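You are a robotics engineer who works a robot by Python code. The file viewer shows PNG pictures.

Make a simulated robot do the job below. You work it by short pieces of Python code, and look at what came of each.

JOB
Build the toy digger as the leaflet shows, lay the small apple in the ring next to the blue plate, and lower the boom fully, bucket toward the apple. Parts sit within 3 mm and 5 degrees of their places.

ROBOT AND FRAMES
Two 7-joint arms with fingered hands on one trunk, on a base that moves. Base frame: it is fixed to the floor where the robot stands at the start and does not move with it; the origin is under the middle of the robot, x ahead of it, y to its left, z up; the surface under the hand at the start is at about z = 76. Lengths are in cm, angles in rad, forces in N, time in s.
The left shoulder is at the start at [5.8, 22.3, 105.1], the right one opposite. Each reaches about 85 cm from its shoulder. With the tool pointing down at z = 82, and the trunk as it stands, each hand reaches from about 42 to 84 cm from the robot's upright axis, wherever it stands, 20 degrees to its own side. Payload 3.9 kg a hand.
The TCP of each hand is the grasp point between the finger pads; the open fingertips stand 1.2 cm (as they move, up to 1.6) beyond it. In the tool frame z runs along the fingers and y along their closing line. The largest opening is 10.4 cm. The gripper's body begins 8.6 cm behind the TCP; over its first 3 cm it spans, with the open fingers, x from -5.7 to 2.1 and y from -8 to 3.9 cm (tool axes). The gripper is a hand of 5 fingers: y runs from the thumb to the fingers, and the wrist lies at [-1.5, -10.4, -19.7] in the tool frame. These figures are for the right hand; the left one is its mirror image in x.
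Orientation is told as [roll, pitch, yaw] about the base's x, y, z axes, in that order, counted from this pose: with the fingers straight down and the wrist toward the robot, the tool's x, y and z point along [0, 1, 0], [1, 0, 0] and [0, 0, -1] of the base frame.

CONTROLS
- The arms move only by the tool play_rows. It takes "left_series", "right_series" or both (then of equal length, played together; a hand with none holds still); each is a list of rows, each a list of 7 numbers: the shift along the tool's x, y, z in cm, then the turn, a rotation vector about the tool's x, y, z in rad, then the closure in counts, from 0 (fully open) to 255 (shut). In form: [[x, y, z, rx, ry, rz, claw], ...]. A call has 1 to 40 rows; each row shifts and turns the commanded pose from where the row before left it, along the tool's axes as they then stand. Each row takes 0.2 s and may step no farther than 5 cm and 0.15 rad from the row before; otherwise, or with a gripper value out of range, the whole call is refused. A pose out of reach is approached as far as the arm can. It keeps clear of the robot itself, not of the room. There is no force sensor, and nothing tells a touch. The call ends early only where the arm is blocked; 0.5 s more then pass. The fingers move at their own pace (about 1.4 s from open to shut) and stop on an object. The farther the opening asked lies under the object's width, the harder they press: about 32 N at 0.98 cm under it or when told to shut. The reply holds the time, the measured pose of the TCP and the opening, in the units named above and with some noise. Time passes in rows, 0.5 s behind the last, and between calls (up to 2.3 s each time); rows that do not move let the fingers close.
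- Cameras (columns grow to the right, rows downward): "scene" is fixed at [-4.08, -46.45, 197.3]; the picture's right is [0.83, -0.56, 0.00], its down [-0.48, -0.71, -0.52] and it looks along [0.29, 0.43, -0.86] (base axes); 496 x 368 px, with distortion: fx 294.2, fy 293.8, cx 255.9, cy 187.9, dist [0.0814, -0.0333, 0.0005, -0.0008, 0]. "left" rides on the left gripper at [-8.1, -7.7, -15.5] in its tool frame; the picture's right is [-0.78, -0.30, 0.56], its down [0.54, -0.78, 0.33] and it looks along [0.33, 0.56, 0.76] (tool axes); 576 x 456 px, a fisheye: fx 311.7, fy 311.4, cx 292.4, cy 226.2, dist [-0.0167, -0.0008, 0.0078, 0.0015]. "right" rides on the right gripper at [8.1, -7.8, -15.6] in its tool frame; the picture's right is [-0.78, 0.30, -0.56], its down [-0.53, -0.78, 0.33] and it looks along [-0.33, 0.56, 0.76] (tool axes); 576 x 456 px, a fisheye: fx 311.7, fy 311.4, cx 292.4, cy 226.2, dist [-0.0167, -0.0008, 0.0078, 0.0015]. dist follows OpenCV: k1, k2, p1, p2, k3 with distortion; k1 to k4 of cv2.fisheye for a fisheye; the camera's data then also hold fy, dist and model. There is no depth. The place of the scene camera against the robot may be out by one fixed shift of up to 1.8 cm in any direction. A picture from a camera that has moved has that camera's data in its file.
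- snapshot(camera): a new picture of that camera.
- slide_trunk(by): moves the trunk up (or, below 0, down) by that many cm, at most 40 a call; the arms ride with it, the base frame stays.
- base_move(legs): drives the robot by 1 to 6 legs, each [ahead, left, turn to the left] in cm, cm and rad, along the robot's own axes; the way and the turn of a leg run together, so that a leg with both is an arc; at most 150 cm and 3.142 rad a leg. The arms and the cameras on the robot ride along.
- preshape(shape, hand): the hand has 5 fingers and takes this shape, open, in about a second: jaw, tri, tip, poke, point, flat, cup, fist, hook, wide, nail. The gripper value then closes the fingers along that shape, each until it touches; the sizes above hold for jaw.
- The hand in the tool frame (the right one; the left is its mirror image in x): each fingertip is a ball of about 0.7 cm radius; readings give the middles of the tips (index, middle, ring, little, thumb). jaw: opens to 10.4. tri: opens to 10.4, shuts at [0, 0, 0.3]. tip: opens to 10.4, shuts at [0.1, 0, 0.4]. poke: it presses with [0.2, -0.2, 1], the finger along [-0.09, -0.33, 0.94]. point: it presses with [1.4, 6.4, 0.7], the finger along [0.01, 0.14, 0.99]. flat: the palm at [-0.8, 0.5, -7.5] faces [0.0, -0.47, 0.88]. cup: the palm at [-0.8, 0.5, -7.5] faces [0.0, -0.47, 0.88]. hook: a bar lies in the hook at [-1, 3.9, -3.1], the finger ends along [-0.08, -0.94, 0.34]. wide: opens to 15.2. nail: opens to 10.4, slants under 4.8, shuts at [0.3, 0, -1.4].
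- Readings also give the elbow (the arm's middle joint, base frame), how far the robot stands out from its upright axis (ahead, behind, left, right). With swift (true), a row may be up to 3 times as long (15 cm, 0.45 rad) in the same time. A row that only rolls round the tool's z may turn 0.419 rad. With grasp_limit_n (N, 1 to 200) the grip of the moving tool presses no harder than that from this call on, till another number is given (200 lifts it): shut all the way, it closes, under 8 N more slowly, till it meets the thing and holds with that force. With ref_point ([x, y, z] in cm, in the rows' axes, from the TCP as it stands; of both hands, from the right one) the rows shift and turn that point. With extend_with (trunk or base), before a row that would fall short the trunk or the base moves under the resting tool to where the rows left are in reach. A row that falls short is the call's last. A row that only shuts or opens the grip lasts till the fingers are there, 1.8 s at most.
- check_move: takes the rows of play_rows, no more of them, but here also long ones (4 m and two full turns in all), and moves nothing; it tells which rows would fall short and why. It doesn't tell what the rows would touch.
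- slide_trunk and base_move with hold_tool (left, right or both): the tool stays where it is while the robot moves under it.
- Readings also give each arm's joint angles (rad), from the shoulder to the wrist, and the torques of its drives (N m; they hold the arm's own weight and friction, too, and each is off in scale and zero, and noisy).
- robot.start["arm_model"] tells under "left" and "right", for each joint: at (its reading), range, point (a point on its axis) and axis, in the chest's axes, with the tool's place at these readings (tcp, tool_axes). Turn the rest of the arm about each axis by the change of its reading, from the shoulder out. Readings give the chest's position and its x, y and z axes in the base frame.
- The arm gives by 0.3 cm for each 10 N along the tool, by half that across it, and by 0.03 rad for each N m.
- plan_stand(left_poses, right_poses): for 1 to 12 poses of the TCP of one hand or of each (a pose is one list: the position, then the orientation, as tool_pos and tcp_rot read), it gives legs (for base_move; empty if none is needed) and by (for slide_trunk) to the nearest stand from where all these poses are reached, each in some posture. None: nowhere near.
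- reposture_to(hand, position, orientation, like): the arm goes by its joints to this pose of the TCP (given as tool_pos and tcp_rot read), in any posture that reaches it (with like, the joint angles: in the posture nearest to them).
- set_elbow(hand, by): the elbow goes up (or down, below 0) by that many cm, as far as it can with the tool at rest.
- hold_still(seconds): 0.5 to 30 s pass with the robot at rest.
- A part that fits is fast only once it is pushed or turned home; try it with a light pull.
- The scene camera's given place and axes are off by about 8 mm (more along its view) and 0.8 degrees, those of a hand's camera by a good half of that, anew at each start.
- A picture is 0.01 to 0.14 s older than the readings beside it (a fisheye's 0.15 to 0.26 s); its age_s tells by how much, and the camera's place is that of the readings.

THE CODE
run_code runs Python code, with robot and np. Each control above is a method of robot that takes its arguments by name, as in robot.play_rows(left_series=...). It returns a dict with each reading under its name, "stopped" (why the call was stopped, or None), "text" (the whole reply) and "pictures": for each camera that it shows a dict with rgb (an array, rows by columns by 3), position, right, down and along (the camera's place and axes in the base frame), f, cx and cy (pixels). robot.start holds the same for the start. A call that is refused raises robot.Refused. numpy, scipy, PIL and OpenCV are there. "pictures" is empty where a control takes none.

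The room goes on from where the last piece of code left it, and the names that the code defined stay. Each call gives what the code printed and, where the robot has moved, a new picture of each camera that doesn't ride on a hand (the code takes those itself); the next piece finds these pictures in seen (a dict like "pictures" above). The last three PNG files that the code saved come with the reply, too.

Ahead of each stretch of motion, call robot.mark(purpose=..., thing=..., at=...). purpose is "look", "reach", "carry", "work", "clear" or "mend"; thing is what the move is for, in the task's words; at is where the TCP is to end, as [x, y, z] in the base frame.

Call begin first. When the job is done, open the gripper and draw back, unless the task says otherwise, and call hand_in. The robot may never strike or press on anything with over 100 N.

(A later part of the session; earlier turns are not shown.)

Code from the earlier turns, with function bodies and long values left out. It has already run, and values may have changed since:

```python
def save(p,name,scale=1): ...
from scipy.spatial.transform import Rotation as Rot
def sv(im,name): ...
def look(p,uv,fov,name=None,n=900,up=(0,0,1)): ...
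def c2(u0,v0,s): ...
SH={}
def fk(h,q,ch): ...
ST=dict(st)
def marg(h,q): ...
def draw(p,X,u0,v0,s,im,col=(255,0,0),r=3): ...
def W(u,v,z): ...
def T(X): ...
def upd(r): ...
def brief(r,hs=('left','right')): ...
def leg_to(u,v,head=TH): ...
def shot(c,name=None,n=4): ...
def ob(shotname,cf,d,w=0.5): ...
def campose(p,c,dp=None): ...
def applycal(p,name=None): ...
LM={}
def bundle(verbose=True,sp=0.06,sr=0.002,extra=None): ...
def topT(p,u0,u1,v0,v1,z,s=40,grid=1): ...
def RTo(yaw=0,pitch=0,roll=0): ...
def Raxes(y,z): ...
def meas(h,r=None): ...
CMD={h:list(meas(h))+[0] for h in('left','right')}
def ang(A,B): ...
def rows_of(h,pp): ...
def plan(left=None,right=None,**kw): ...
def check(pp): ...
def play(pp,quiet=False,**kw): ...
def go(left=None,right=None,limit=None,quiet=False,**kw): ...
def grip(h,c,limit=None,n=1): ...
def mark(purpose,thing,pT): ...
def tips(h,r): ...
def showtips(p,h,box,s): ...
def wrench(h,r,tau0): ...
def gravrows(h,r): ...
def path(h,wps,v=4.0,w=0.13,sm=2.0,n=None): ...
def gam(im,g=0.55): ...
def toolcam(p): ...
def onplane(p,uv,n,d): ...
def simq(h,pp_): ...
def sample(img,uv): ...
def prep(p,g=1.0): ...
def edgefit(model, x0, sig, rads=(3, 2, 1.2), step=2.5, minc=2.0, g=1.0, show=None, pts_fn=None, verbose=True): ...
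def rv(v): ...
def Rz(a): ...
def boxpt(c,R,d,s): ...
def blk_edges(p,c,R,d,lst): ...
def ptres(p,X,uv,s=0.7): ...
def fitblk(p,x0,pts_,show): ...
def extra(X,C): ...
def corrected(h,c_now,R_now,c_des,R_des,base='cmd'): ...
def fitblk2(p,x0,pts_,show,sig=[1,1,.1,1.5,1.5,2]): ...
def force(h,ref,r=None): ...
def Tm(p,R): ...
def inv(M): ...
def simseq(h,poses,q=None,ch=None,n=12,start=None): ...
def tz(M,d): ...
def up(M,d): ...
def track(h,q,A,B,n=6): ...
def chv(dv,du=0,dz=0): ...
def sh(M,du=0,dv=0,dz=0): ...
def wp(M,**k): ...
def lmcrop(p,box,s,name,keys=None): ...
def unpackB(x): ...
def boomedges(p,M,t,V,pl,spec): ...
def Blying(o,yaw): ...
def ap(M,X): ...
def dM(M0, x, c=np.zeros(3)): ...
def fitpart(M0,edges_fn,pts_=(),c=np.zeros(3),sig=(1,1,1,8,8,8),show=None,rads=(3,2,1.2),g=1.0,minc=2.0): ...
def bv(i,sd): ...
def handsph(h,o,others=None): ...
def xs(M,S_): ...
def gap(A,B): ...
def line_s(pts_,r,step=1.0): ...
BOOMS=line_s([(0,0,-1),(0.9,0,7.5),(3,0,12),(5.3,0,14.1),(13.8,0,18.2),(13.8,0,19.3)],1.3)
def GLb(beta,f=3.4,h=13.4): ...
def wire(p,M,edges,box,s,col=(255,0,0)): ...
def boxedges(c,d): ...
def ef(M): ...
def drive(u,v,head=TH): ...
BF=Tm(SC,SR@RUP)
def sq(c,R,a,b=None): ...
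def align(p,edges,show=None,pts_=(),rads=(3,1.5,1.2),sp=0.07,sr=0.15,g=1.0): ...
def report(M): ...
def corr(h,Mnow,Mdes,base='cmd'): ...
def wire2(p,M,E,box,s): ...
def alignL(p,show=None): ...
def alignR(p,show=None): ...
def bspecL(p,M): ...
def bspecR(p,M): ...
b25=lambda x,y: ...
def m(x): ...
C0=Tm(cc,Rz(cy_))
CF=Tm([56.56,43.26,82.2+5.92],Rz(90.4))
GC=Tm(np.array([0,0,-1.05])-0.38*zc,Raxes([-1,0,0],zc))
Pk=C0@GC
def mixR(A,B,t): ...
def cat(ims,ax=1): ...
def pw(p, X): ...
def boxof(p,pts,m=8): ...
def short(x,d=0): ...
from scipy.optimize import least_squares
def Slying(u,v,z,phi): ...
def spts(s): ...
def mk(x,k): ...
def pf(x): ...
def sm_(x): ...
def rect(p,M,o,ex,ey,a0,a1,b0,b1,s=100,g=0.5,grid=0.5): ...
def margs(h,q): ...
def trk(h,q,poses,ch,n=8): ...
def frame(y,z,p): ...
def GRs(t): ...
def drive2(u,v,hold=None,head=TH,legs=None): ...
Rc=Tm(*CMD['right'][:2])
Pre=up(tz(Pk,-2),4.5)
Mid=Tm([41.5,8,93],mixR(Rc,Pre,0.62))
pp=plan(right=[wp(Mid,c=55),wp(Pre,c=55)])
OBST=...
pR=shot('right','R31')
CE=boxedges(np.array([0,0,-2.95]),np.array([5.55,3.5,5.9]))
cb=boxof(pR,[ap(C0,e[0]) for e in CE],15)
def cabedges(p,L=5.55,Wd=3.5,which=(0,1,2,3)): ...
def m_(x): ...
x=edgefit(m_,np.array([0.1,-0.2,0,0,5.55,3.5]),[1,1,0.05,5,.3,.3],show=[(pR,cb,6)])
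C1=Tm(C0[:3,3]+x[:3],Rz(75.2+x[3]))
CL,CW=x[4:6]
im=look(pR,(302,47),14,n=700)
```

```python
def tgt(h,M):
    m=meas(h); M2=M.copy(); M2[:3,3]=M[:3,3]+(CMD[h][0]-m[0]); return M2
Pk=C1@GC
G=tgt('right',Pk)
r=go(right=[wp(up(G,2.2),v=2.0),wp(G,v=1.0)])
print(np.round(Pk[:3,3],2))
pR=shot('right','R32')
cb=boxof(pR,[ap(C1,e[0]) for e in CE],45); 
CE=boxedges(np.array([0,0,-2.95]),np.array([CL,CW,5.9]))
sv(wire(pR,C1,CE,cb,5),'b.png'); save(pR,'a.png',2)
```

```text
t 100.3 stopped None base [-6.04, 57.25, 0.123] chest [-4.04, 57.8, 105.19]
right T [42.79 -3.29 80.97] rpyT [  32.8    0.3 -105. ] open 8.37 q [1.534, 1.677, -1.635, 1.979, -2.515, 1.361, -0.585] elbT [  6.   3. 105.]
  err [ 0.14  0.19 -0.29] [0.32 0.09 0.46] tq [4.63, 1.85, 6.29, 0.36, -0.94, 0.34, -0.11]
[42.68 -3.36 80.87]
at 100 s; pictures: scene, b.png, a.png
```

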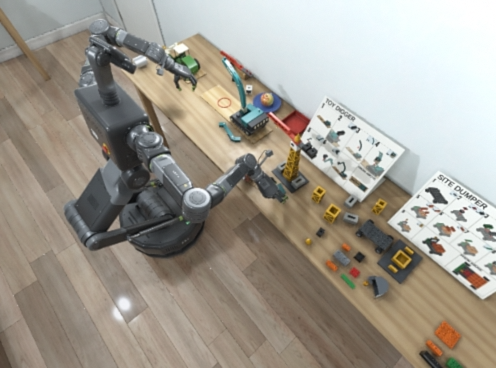

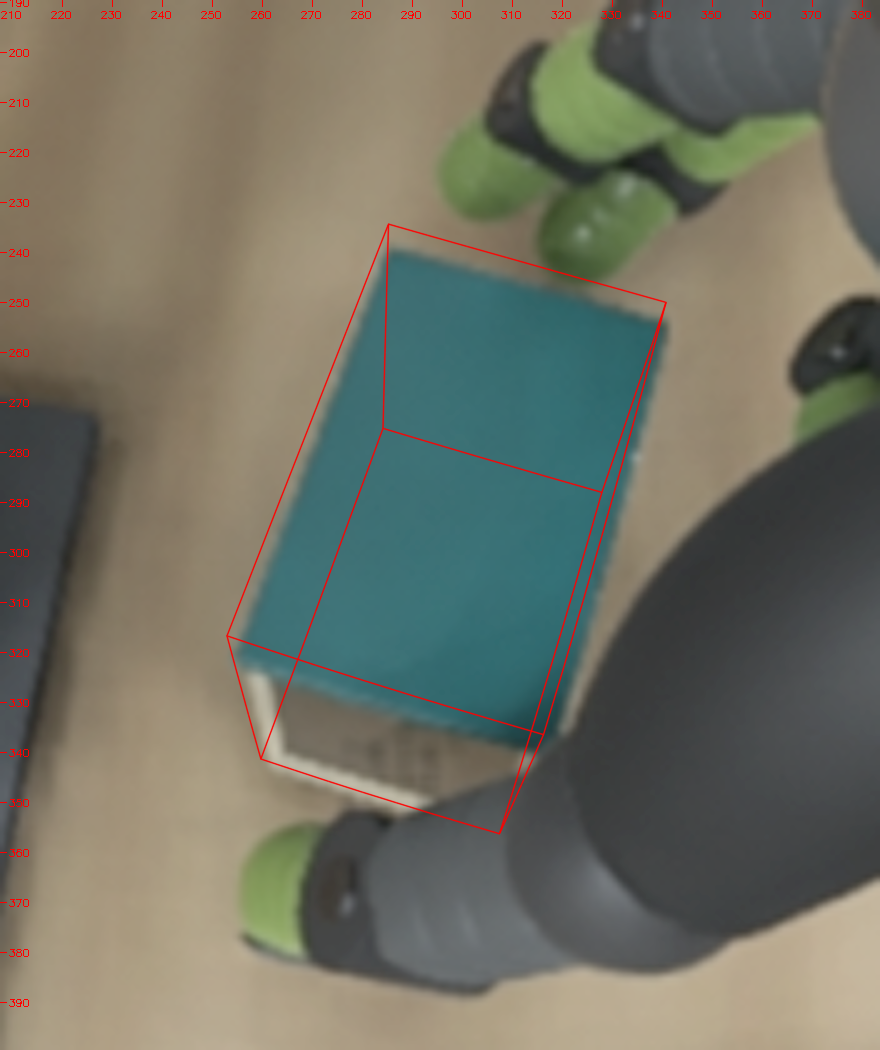

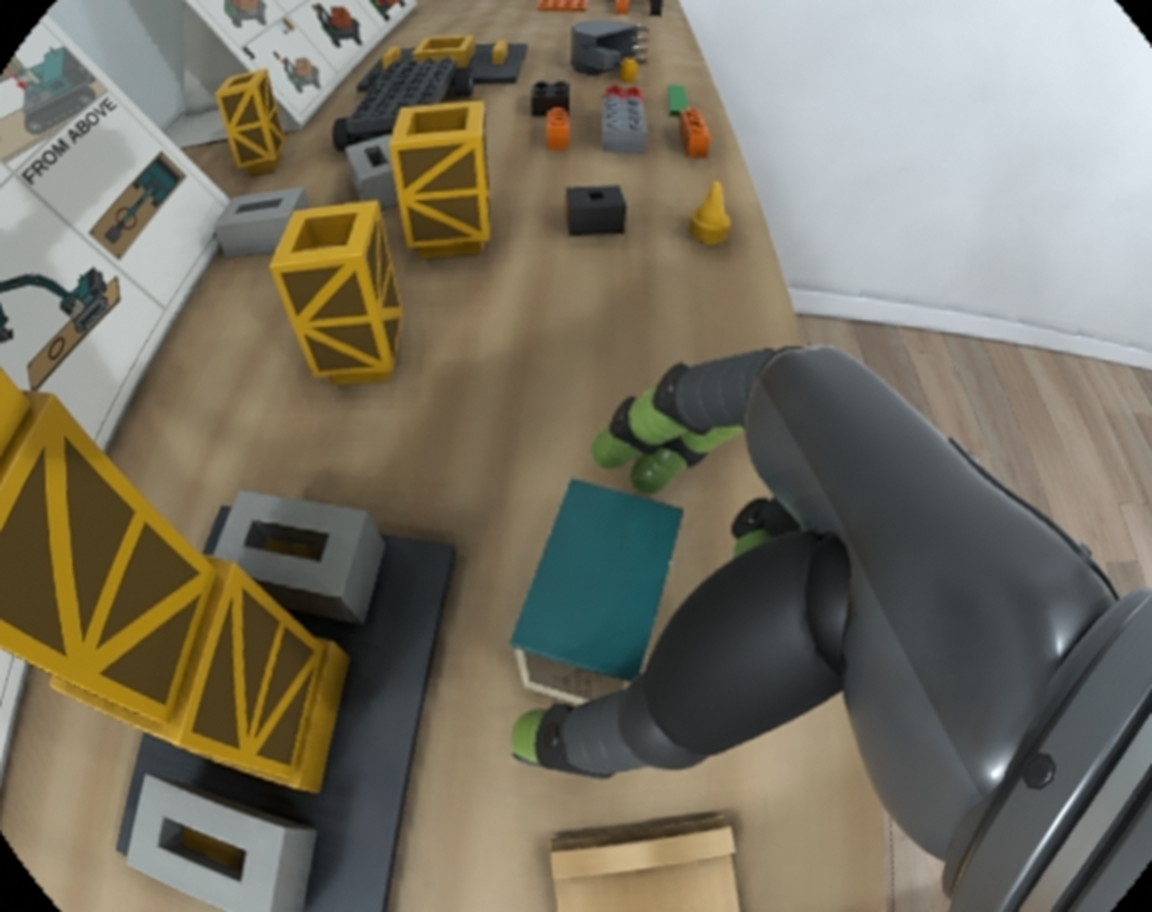

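```python
pR=shot('right','R32b')
cb2=(245,225,350,350)
def m_(x):
    M=Tm(C0[:3,3]+x[:3],Rz(75.2+x[3]))
    return cabedges(pR,x[4],x[5])(M)
x=edgefit(m_,np.array([0.,0,0,0,5.55,3.5]),[1,1,0.05,5,.3,.3],show=[(pR,cb2,6)])
C1=Tm(C0[:3,3]+x[:3],Rz(75.2+x[3])); CL,CW=x[4:6]
G=tgt('right',C1@GC); print(np.round(G[:3,3]-CMD['right'][0],2))
r=go(right=[wp(G,v=1.0,c=80)])
r=grip('right',175,limit=14,n=4)
pR=shot('right','R33')
CE=boxedges(np.array([0,0,-2.95]),np.array([CL,CW,5.9]))
sv(wire(pR,C1,CE,cb,5),'b.png'); print(ST['right_fingertips'])
```

```text
x [ 0.082  0.116  0.001 -0.052  5.621  3.582] 
sd [0.007 0.023 0.05  0.268 0.024 0.018] 
edges [(21, 0.03, 0.33), (28, -0.0, 0.1), (18, -0.0, 0.15), (29, -0.0, 0.15)]
[-0.17  0.22 -0.1 ]
t 101.4 stopped None base [-6.04, 57.25, 0.123] chest [-4.04, 57.8, 105.19]
right T [42.53 -2.87 80.91] rpyT [  32.7    0.5 -104.5] open 7.25 q [1.532, 1.682, -1.635, 1.99, -2.517, 1.356, -0.588] elbT [  5.   3. 105.]
  err [ 0.05  0.38 -0.26] [0.52 0.16 0.34] tq [4.78, 2.57, 5.95, -0.07, -0.89, 0.27, -0.15]
t 103.1 stopped None base [-6.04, 57.25, 0.123] chest [-4.04, 57.81, 105.19]
right T [42.59 -2.98 80.94] rpyT [  32.8    0.4 -104.5] open 4.69 q [1.532, 1.684, -1.635, 1.988, -2.519, 1.356, -0.588] elbT [  6.   3. 105.]
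  err [ 0.12  0.27 -0.23] [0.43 0.06 0.34] tq [4.97, 1.8, 5.94, -0.04, -0.74, 0.23, -0.12]
[[0.85, 3.01, 0.47], [-0.9, 3.01, 0.41], [-2.49, -0.73, -6.37], [-3.59, -0.69, -6.73], [0.05, -3.34, 0.27]]
at 103 s; pictures: scene, fit.png, b.png
```

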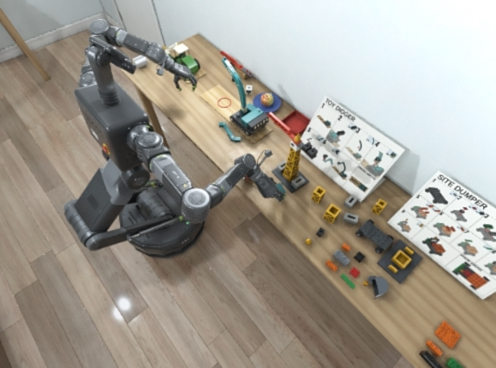

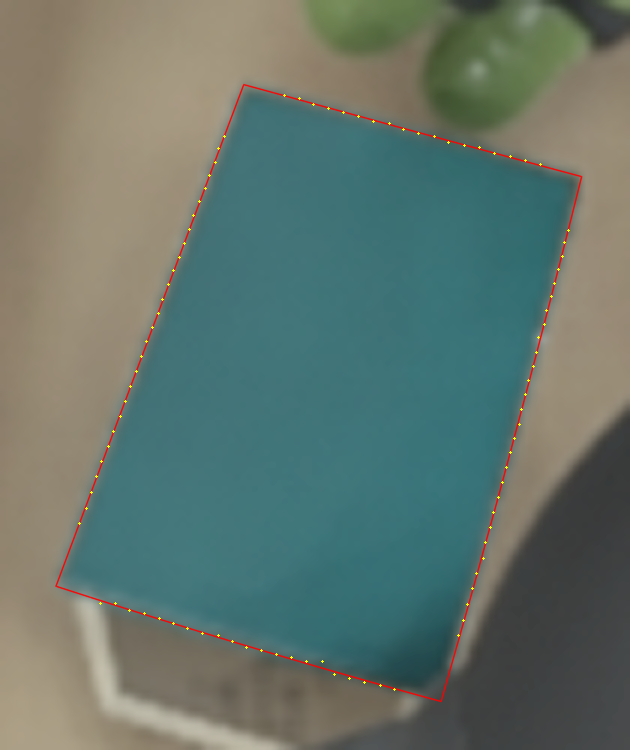

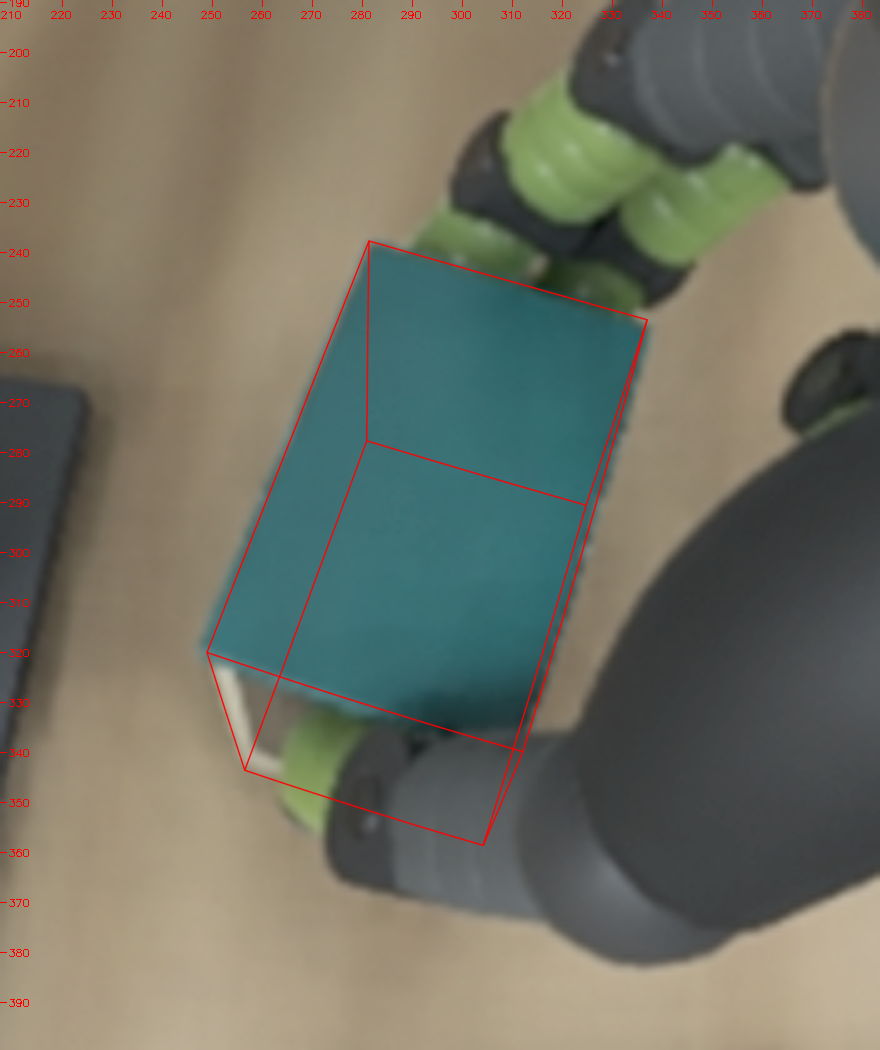

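```python
Mh=Tm(*meas('right')[:2])
Cn=fitpart(C1,cabedges(pR,CL,CW,(1,2,3)),sig=(1,1,0.1,2,2,5),show=[(pR,cb2,6)])
if isinstance(Cn,tuple): Cn=Cn[0]
GC1=inv(Cn)@Mh; print(np.round(GC1,3))
Rc=Tm(*CMD['right'][:2]); Pl=CF@GC1
Hov=up(Pl,3.0)
wps=[wp(up(Rc,2.5),v=1.5),wp(sh(up(Rc,9),0.5,3)),wp(Tm([45.5,17,91.5],mixR(Rc,Hov,0.5))),wp(sh(Hov,-6,-2.5,0.6)),wp(Hov,v=2.5)]
pp=plan(right=wps); check(pp)
CABS=np.array([(a,b,c,0.6) for a in (-2.4,0,2.4) for b in (-1.3,1.3) for c in (-0.5,-3,-5.4)])
DIG=np.vstack([line_s([(56,31.5,84.5),(66,31.5,84.5)],1.5),line_s([(56.2,35,84.3),(66,35,84.3)],1.5),line_s([(56.2,37.7,84.3),(66,37.7,84.3)],1.5),[[56.56,43.26,83.0,0.9]]])
ALL=np.vstack([OBST,DIG,xs(BF,BOOMS)])
for x in pp['right']:
    M=Tm(x[0],x[1]); print(np.round(x[0],1), gap(xs(M,handsph('right',5,None)),ALL), gap(xs(M@inv(GC1),CABS),ALL))
```

```text
x [ 0.007  0.145  0.24   0.119 -1.597 -1.051] 
sd [0.018 0.062 0.061 1.633 1.33  0.367] 
edges [(28, -0.24, 0.16), (18, -0.03, 0.26), (29, -0.3, 0.27)]
[[ 0.022 -1.     0.011 -0.079]
 [-0.854 -0.024 -0.52   0.248]
 [ 0.52   0.002 -0.854 -0.898]
 [ 0.     0.     0.     1.   ]]
[19] every row is in reach
right fingertips at the last pose, as now bent (base frame): [[52.0, 47.2, 90.3], [50.5, 46.9, 89.4], [45.2, 49.8, 94.3], [44.0, 49.6, 94.1], [50.3, 53.3, 90.0]]
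[42.5 -3.3 81.6] (5.6, 18, 69) (6.3, 16, 69)
[42.5 -3.2 82.7] (6.1, 17, 69) (6.3, 17, 69)
[42.6 -2.6 85. ] (6.9, 17, 69) (5.8, 17, 69)
[42.8 -1.  88. ] (6.8, 16, 12) (5.6, 17, 69)
[43.2  1.6 90. ] (7.1, 16, 14) (5.1, 17, 69)
[43.8  5.2 90.6] (6.9, 0, 15) (4.6, 17, 69)
[44.3  9.1 90.9] (6.9, 12, 69) (4.8, 5, 69)
[44.9 12.9 91.2] (7.0, 12, 71) (5.1, 5, 71)
[45.5 16.7 91.4] (7.3, 12, 75) (5.6, 5, 75)
[46.2 20.5 91.4] (7.8, 12, 76) (6.6, 5, 76)
[47.  24.3 91.3] (9.0, 21, 68) (6.9, 14, 77)
[47.8 28.1 91.2] (7.8, 16, 77) (4.8, 14, 77)
[48.5 31.9 91.1] (7.5, 16, 89) (4.2, 8, 77)
[49.3 35.7 91. ] (6.5, 0, 77) (3.6, 14, 100)
[50.3 39.1 90.8] (6.0, 0, 89) (2.8, 2, 100)
[51.9 41.2 90.7] (4.9, 0, 100) (1.4, 2, 100)
[54.1 42.3 90.4] (3.8, 4, 100) (0.7, 2, 100)
[55.7 42.9 90.3] (3.3, 4, 100) (1.2, 2, 101)
[56.3 43.2 90.2] (2.9, 16, 117) (1.1, 8, 112)
at 103 s; pictures: scene, fit.png
```

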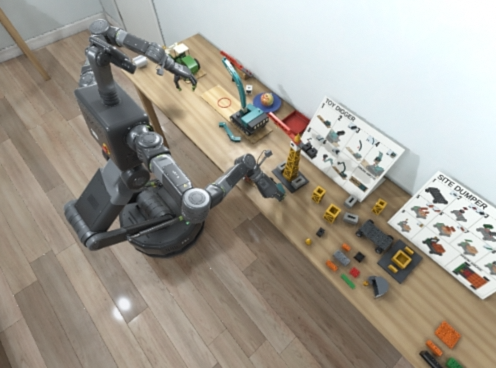

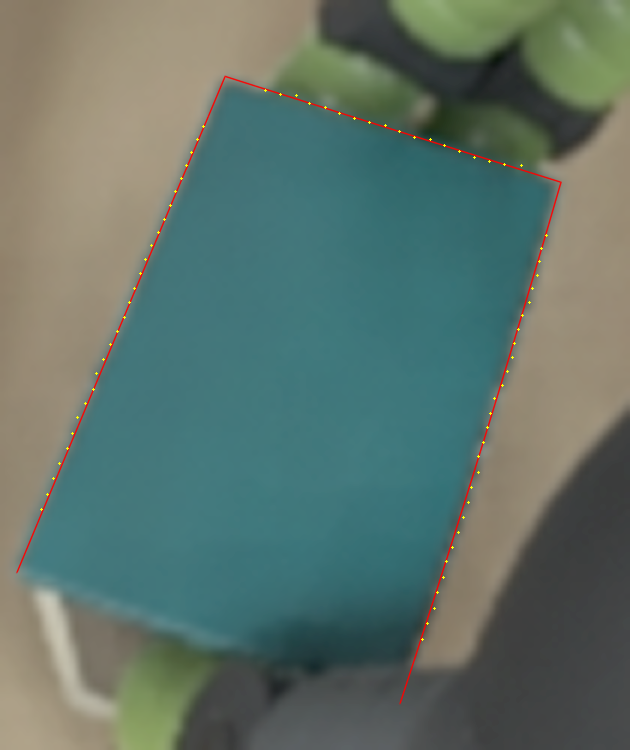

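```python
Hov=up(Pl,3.4)
wps=[wp(up(Rc,2.5),v=1.5),wp(sh(up(Rc,9),0.5,3)),wp(Tm([45.5,17,91.5],mixR(Rc,Hov,0.5))),wp(sh(Hov,-7,-1.2,0.8)),wp(Hov,v=2.2)]
pp=plan(right=wps)
mark('carry','cab',Pl[:3,3])
r=play(pp)
r0=robot.hold_still(seconds=0.5) if False else None
pR=shot('right','R34'); pL=shot('left','L34'); save(pR,'a.png',2); save(pL,'b.png',2)
```

```text
t 108.2 stopped None base [-6.04, 57.25, 0.123] chest [-4.04, 57.89, 105.28]
right T [56.47 43.33 90.58] rpyT [ 31.3   0.2 -88.1] open 4.6 q [2.215, 0.328, -2.073, 1.833, -1.806, 1.712, -0.014] elbT [ 35.  27. 118.]
  err [ 0.16  0.15 -0.04] [ 0.27 -0.02  0.09] tq [15.11, -0.15, 4.64, -2.21, -0.74, 0.67, -0.14]
at 108 s; pictures: scene, a.png, b.png
```

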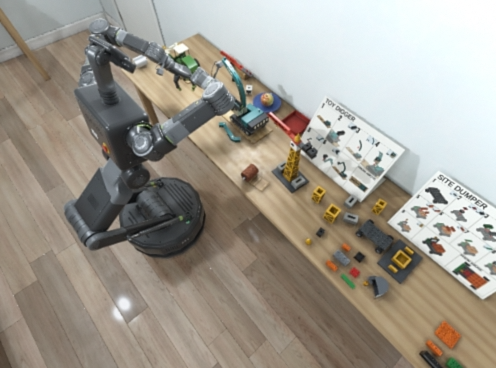

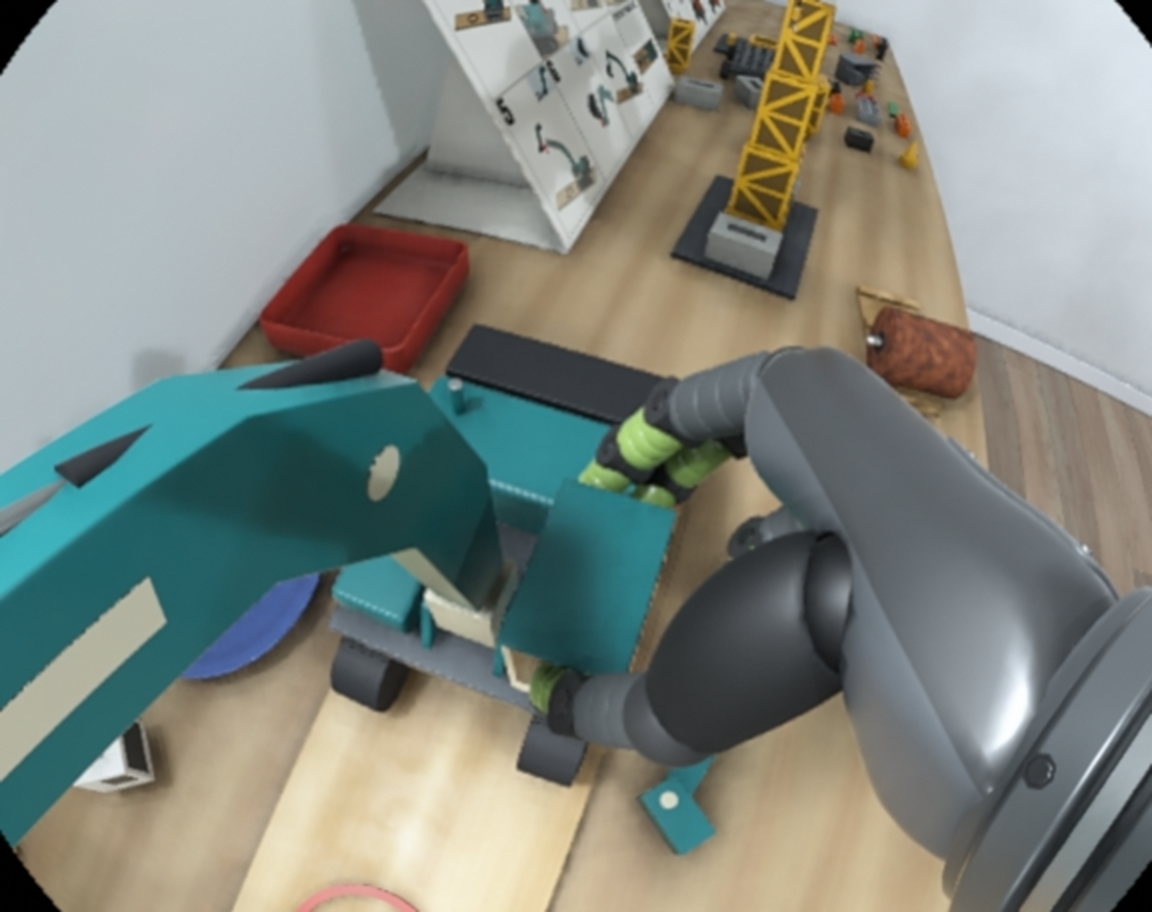

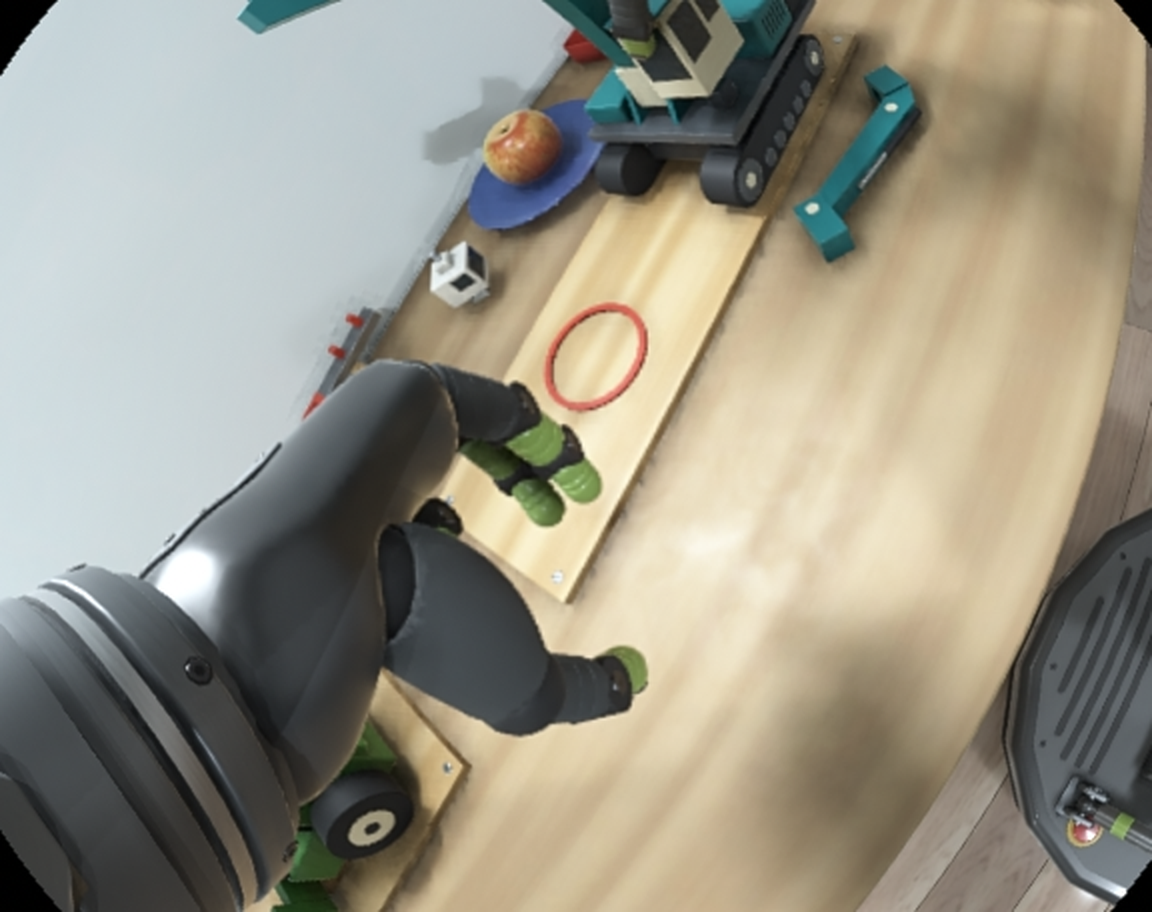

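```python
pR=shot('right','R35'); pL=shot('left','L35')
Mh=Tm(*meas('right')[:2]); Cn=Mh@inv(GC1)
PEG=boxedges(np.array([56.56,43.26,83.0]),np.array([1.2,1.55,1.6]))
E=[(ap(Cn,a),ap(Cn,b)) for a,b in CE]+PEG
sv(wire(pL,np.eye(4),E,(285,0,400,85),10),'a.png')
sv(wire(pR,np.eye(4),E,(160,215,350,400),6),'b.png')
b=boxof(SH['R30'],[ap(C1,e[0]) for e in CE]+[ap(C1,e[1]) for e in CE],10); print(b)
sv(wire(SH['R30'],C1,CE,b,12),'c.png')
```

```text
[334, 386, 416, 447]
at 108 s; pictures: a.png, b.png, c.png
```

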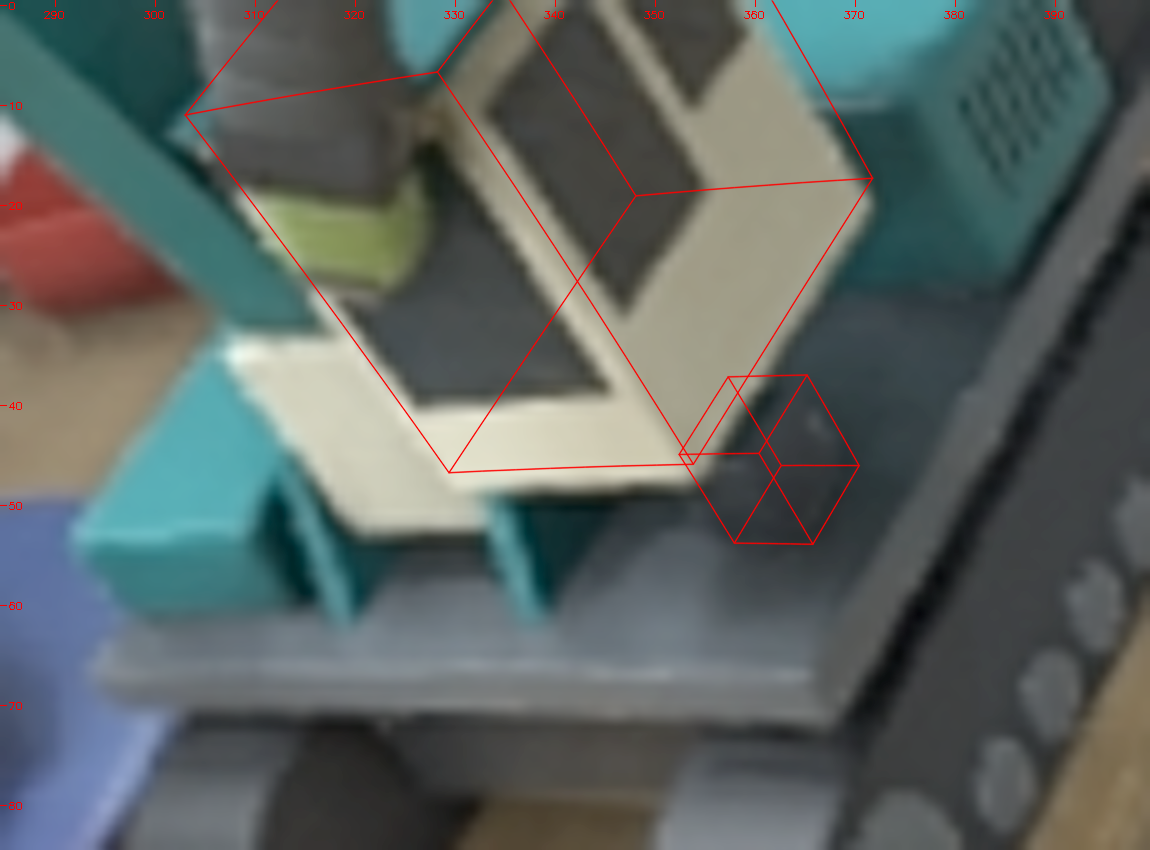

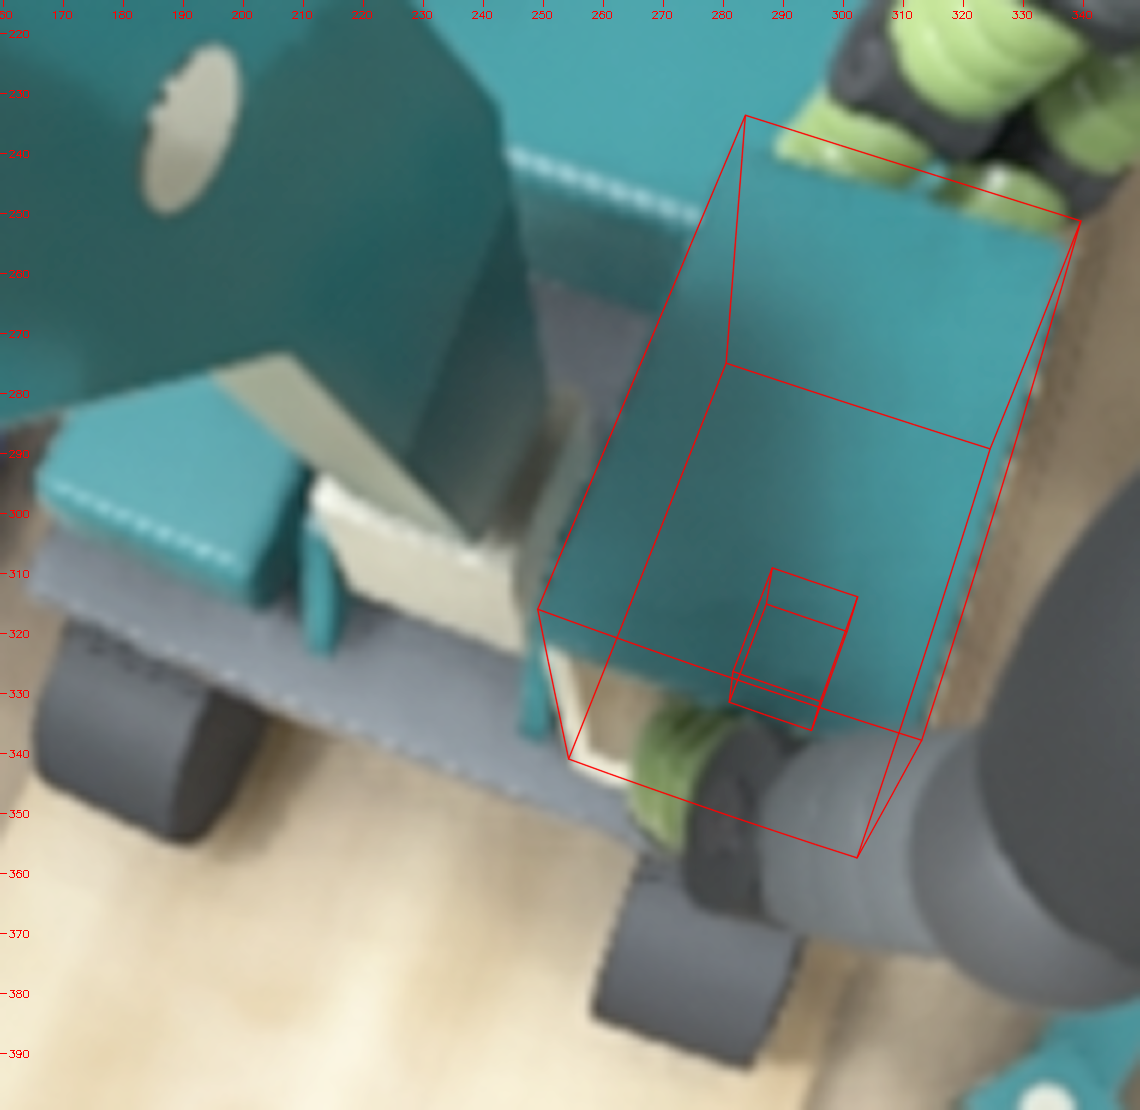

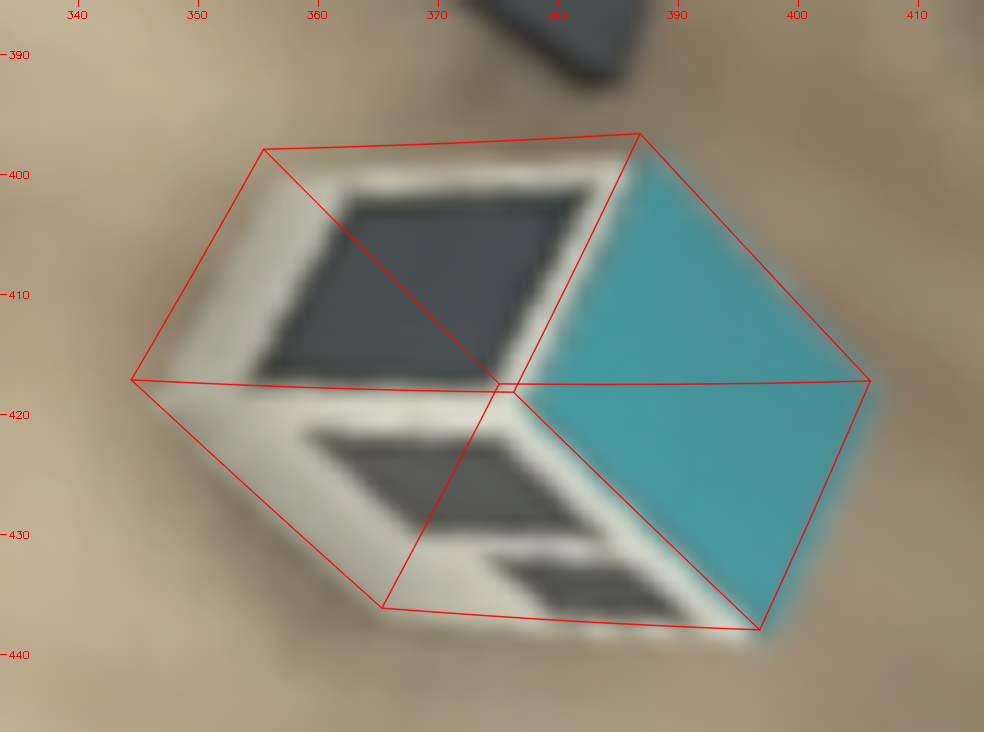

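```python
print({k:np.round(v,2).tolist() for k,v in LM.items()})
lmcrop(pL,(270,0,440,120),7,'a.png')
lmcrop(pR,(130,170,380,456),4,'b.png')
ims=[]
for k in ['L29','R30','R8','L28']:
    p=SH[k]; b=boxof(p,[e[0] for e in PEG]+[e[1] for e in PEG],14); s=int(420/max(b[2]-b[0],b[3]-b[1]))
    ims.append(wire(p,np.eye(4),PEG,b,s)); print(k,b,s)
cat([cat(ims[:2]),cat(ims[2:])],0).save('c.png')
```

```text
{'screw far': [62.63, 37.21, 76.75], 'screw near': [51.2, 35.66, 76.76], 'deck far rear': [62.85, 38.62, 82.2], 'deck near rear': [50.67, 37.01, 82.19], 'exhaust': [60.0, 43.73, 87.52], 'stem': [72.6, 54.31, 81.96], 'apple c': [72.65, 54.16, 79.53], 'hub': [50.22, 40.53, 78.7], 'cab roof a': [41.43, 4.95, 81.61], 'cab roof b': [44.95, 4.53, 81.6], 'cab roof c': [44.17, -0.99, 81.61], 'cab roof d': [40.71, -0.5, 81.6], 'hubF': [48.64, 53.22, 78.7], 'stick dot2': [44.13, 53.66, 77.82], 'pin': [53.3, 50.41, 84.18], 'crane b1': [48.04, 15.09, 76.06], 'crane b2': [58.93, 15.58, 76.07], 'crane b3': [48.73, -0.51, 76.07], 'slot1': [53.54, 13.21, 79.17], 'cw1': [38.66, 84.06, 79.14], 'cw2': [35.99, 85.93, 79.14], 'cw3': [29.35, 76.56, 79.14], 'cw4': [32.02, 74.65, 79.14], 'screwFN': [45.59, 79.95, 76.76], 'boom dot': [21.97, 103.59, 77.63], 'cw3b': [29.3, 76.58, 75.9], 'screwFF': [57.06, 81.48, 76.76], 'ring': [52.94, 67.73, 76.71], 'rscrew1': [44.05, 94.44, 76.71], 'rscrew2': [55.94, 95.99, 76.71], 'rhub': [43.62, 100.13, 80.06], 'roof1': [52.2, 103.42, 89.72], 'roof2': [51.5, 109.74, 89.71], 'roof3': [44.88, 108.86, 89.69], 'roof4': [45.56, 102.56, 89.71], 'cw2b': [35.98, 85.88, 75.66], 'bo2': [22.83, 97.66, 77.58], 'bo3': [20.36, 102.87, 77.59], 'bi1': [29.12, 94.04, 77.57], 'bo1': [27.61, 92.5, 77.58], 'bi2': [24.24, 101.18, 77.57], 'logo': [23.25, 110.81, 77.58], 'rscrew3': [40.74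, 120.78, 76.71], 'stick dot1': [43.15, 43.61, 77.7], 'deck near front': [48.69, 52.79, 82.2], 'deck far front': [60.89, 54.31, 82.2], 'sock1': [53.69, 51.74, 86.71], 'sock2': [56.25, 52.09, 86.7], 'sock4': [54.02, 49.24, 86.71], 'peg': [50.84, 49.84, 83.97], 'cheek1': [53.13, 52.5, 82.48], 'cheek2': [53.65, 48.28, 82.46], 'stick e1': [46.34, 41.04, 77.82], 'stick e2': [45.21, 39.32, 77.83], 'stick e3': [45.38, 53.95, 77.82], 'blk hole': [68.35, 80.93, 78.07], 'rib': [56.61, 39.78, 83.26], 'knob1': [42.64, 118.8, 85.38], 'knob2': [51.7, 116.11, 85.38], 'sock3': [56.56, 49.52, 86.71], 'hole1': [54.43, 51.18, 86.7], 'hole2': [55.67, 51.35, 86.71], 'hole3': [55.84, 50.1, 86.71], 'hole4': [54.58, 49.93, 86.7], 'cwT1': [62.43, 38.62, 85.66], 'cwT2': [61.98, 41.9, 85.8]}
L29 [337, 23, 383, 68] 9
R30 [134, 87, 182, 136] 8
R8 [66, 249, 122, 309] 7
L28 [468, 250, 521, 302] 7
at 108 s; pictures: a.png, b.png, c.png
```

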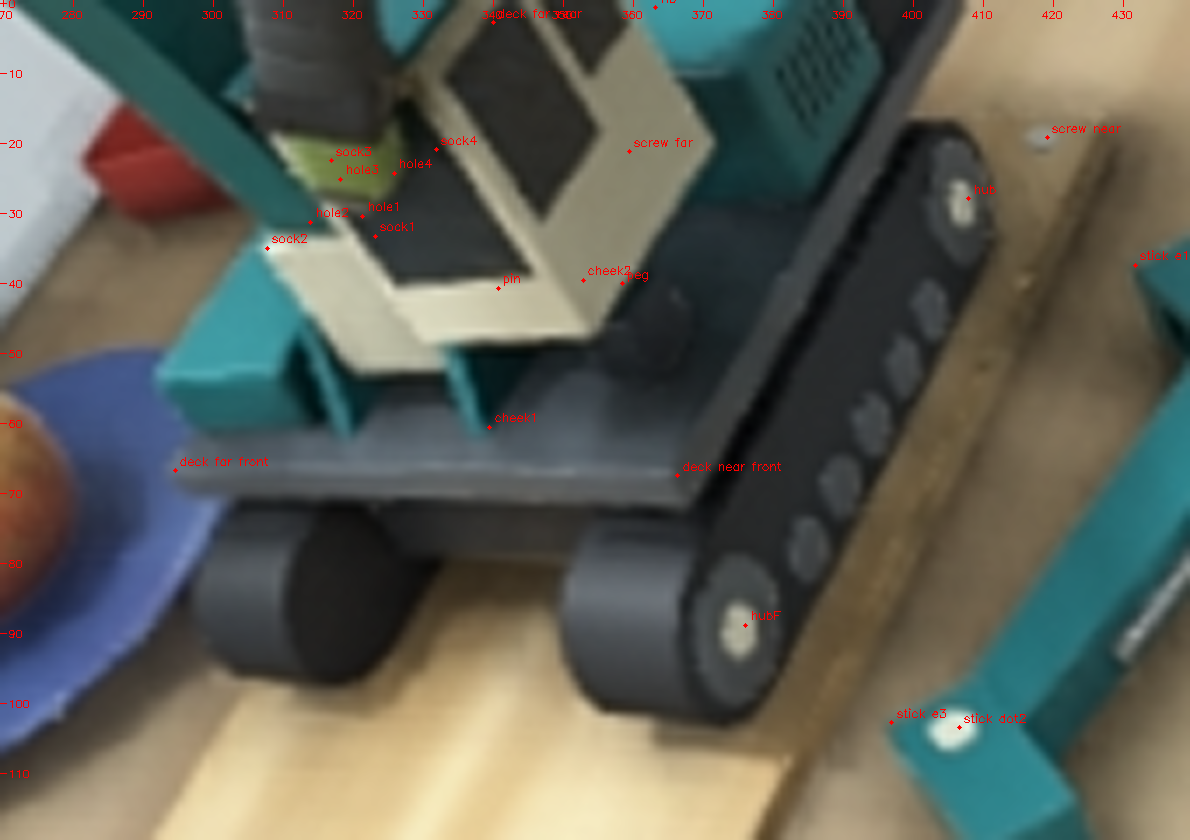

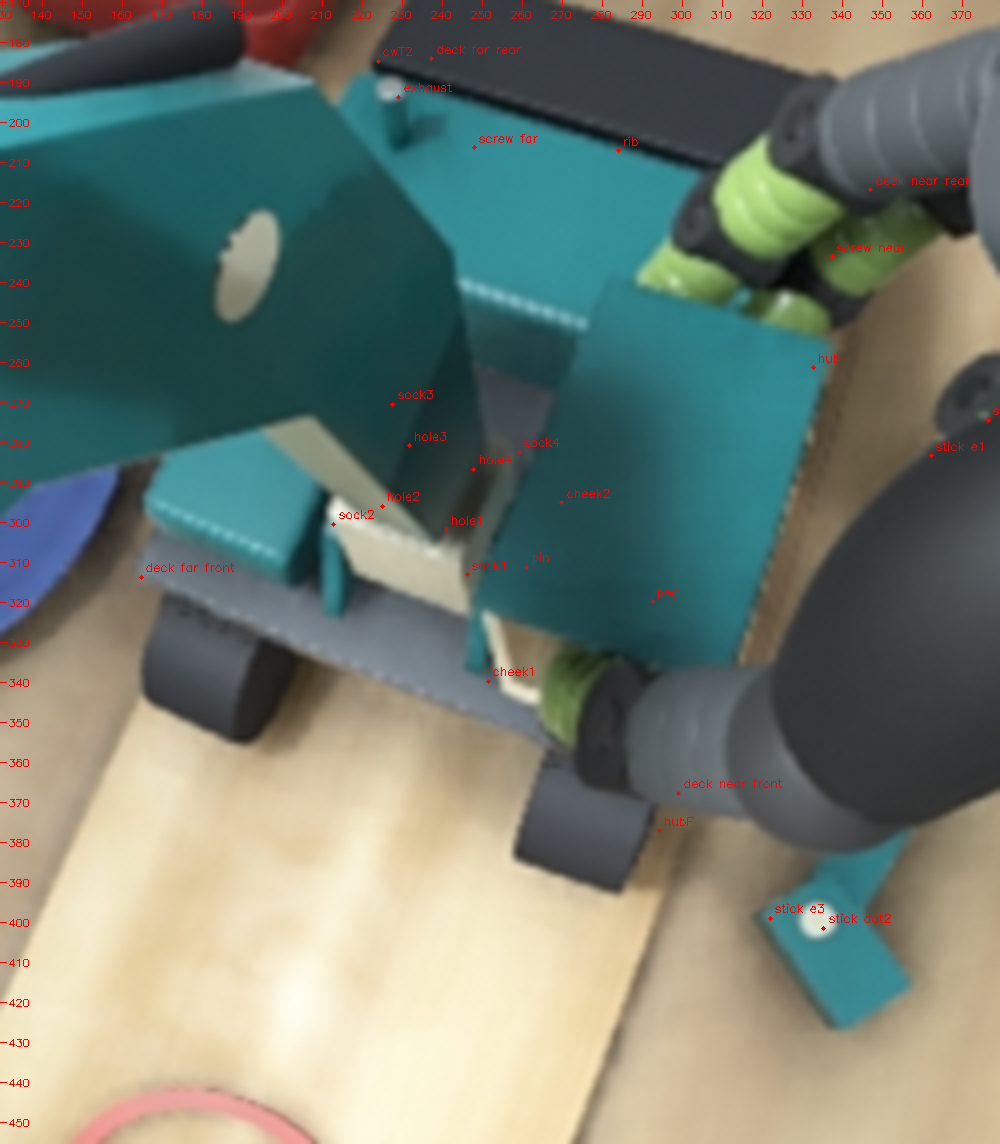

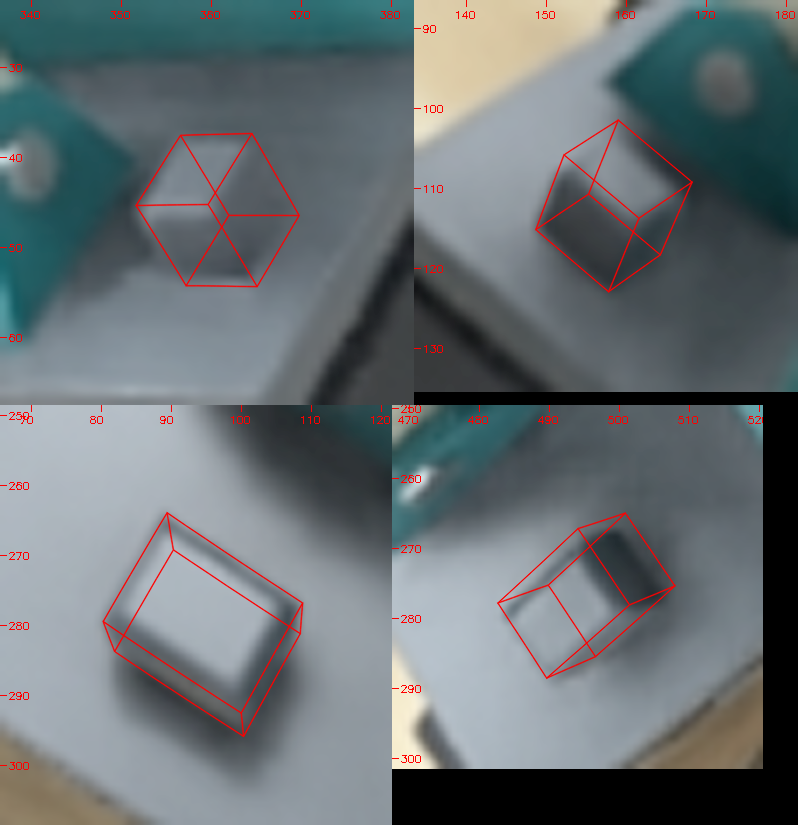

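```python
def nudge(p,pts,sp=0.15,sr=0.15):
    """shift/turn the camera so that table points land on the pixels"""
    base={k:np.array(p[k]).copy() for k in ('position','right','down','along')}
    def setp(x):
        D=Rot.from_rotvec(np.radians(x[3:])).as_matrix(); p['position']=base['position']+x[:3]
        for k in ('right','down','along'): p[k]=D@base[k]
    def res(x):
        setp(x); return np.r_[np.concatenate([(pw(p,X)-np.array(uv))/w for X,uv,w in pts]),x[:3]/sp,x[3:]/sr]
    s=least_squares(res,np.zeros(6)); setp(s.x); print('nudge',np.round(s.x,2),np.round(s.fun[:-6],1))
LT=lambda k:T(LM[k])
o=c2(130,170,4)
nudge(pR,[(LT('exhaust'),o(390,90),.6),(LT('stick dot2'),o(817,919),.5),(LT('deck far front'),o(137,568),1),(LT('cheek1'),o(481,673),1.)])
o=c2(270,0,7)
nudge(pL,[(LT('hub'),o(961,203),.5),(LT('hubF'),o(738,632),.5),(LT('stick dot2'),o(952,730),.5),(LT('screw near'),o(1038,136),.7),(LT('deck near front'),o(672,475),1),(LT('cheek1'),o(483,432),1)])
# cab body from R30
o=c2(334,386,12); p30=SH['R30']
def cabP(Lb,Wb,H,df=0):
    D={}
    for a,sa in (('F',1),('B',-1)):
        for b,sb in (('L',1),('R',-1)):
            D['r'+a+b]=np.array([sa*CL/2,sb*CW/2,0]); D['b'+a+b]=np.array([df+sa*Lb/2,sb*Wb/2,-H]); D['t'+a+b]=np.array([df+sa*Lb/2,sb*Wb/2,-0.3])
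    return D
ob30=dict(rFR=(648,152),rFL=(524,398),rBL=(768,646),rBR=(886,392),bFR=(272,176),bFL=(152,392),bBL=(382,622))
def res(x):
    M=Tm(C1[:3,3]+x[:3],Rz(75.15+x[3])); P=cabP(*x[4:8])
    return np.r_[np.concatenate([(pw(p30,ap(M,P[k]))-np.array(o(*uv)))/0.5 for k,uv in ob30.items()]),x[:3]/0.3,x[3]/1,x[7]/0.1]
s=least_squares(res,np.array([0,0,0,0,5.4,3.4,5.9,0])); print(np.round(s.x,2),np.round(s.fun,1))
CP=cabP(s.x[4],s.x[5],s.x[6],0)
oR=c2(160,215,6); oL=c2(285,0,10)
pts=[(pR,CP['rBR'],oR(735,145),1),(pR,CP['rBL'],oR(1072,240),1),(pR,CP['rFR'],oR(531,632),1),(pR,CP['bFR'],oR(573,768),1),(pL,CP['bFL'],oL(695,484),.7),(pL,CP['bBL'],oL(876,203),.7)]
def ce(M):
    E=[(pR,'rBR','rBL',.1,.9),(pR,'rBR','rFR',.25,.9),(pR,'rBL','rFL',.1,.8),(pR,'bFR','bFL',.02,.2),(pR,'bFR','tFR',.05,.8),(pL,'bFL','bBL',.1,.9),(pL,'bFL','bFR',.1,.8),(pL,'bBL','tBL',.1,.6),(pL,'bFR','tFR',.5,.8)]
    return [(p,ap(M,CP[a]),ap(M,CP[b]),t0,t1) for p,a,b,t0,t1 in E]
Cn=fitpart(Cn,ce,pts,c=np.array([0,0,-3.]),sig=(.5,.5,.5,4,4,4),show=[(pR,(235,225,350,370),5),(pL,(295,0,385,65),8)],rads=(1.5,1.2))
def rep(M,ref,pts=()):
    D=inv(ref)@M; print('rot',np.round(np.degrees(Rot.from_matrix(D[:3,:3]).as_rotvec()),1),[np.round(ap(M,x)-ap(ref,x),2) for x in pts])
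rep(Cn,CF,[np.zeros(3),np.array([0,0,-5.9])])
```

```text
nudge [-0.18  0.07  0.01  0.06  0.06 -0.08] [ 0.6 -0.1 -0.1  0.5 -0.4  0.2  0.  -0.3]
nudge [-0.05 -0.08  0.01 -0.01  0.02 -0.09] [ 0.2 -0.4  0.1 -0.9 -0.1  0.3  0.4  0.8 -0.2  0.6 -0.1 -0.1]
[-0.15 -0.12  0.12 -0.5   5.41  3.43  5.98 -0.07] [ 0.7 -0.9  0.1  1.1  0.  -0.2 -1.   0.7  0.4 -0.3 -0.9  0.4  0.5 -1.1 -0.5 -0.4  0.4 -0.5 -0.7]
x [-0.244  0.362 -0.031 -0.939  1.829 -1.033] 
sd [0.016 0.017 0.029 0.288 0.308 0.285] 
edges [(18, 0.44, 0.2), (24, 0.07, 0.41), (24, 0.02, 0.43), (3, 0.02, 0.08), (6, -0.18, 0.36), (10, -0.03, 0.11), (6, 0.9, 0.15), (6, 0.31, 0.12), (5, 0.22, 0.15)]
pts [ 0.2 -1.3  0.3  0.6 -2.2  0.6  1.3  0.6 -0.2  0.9 -0.8  0.2]
rot [ 1.8  0.7 -0.9] [array([0.01, 0.56, 3.33]), array([-0.18,  0.49,  3.33])]
at 108 s; pictures: fit.png
```

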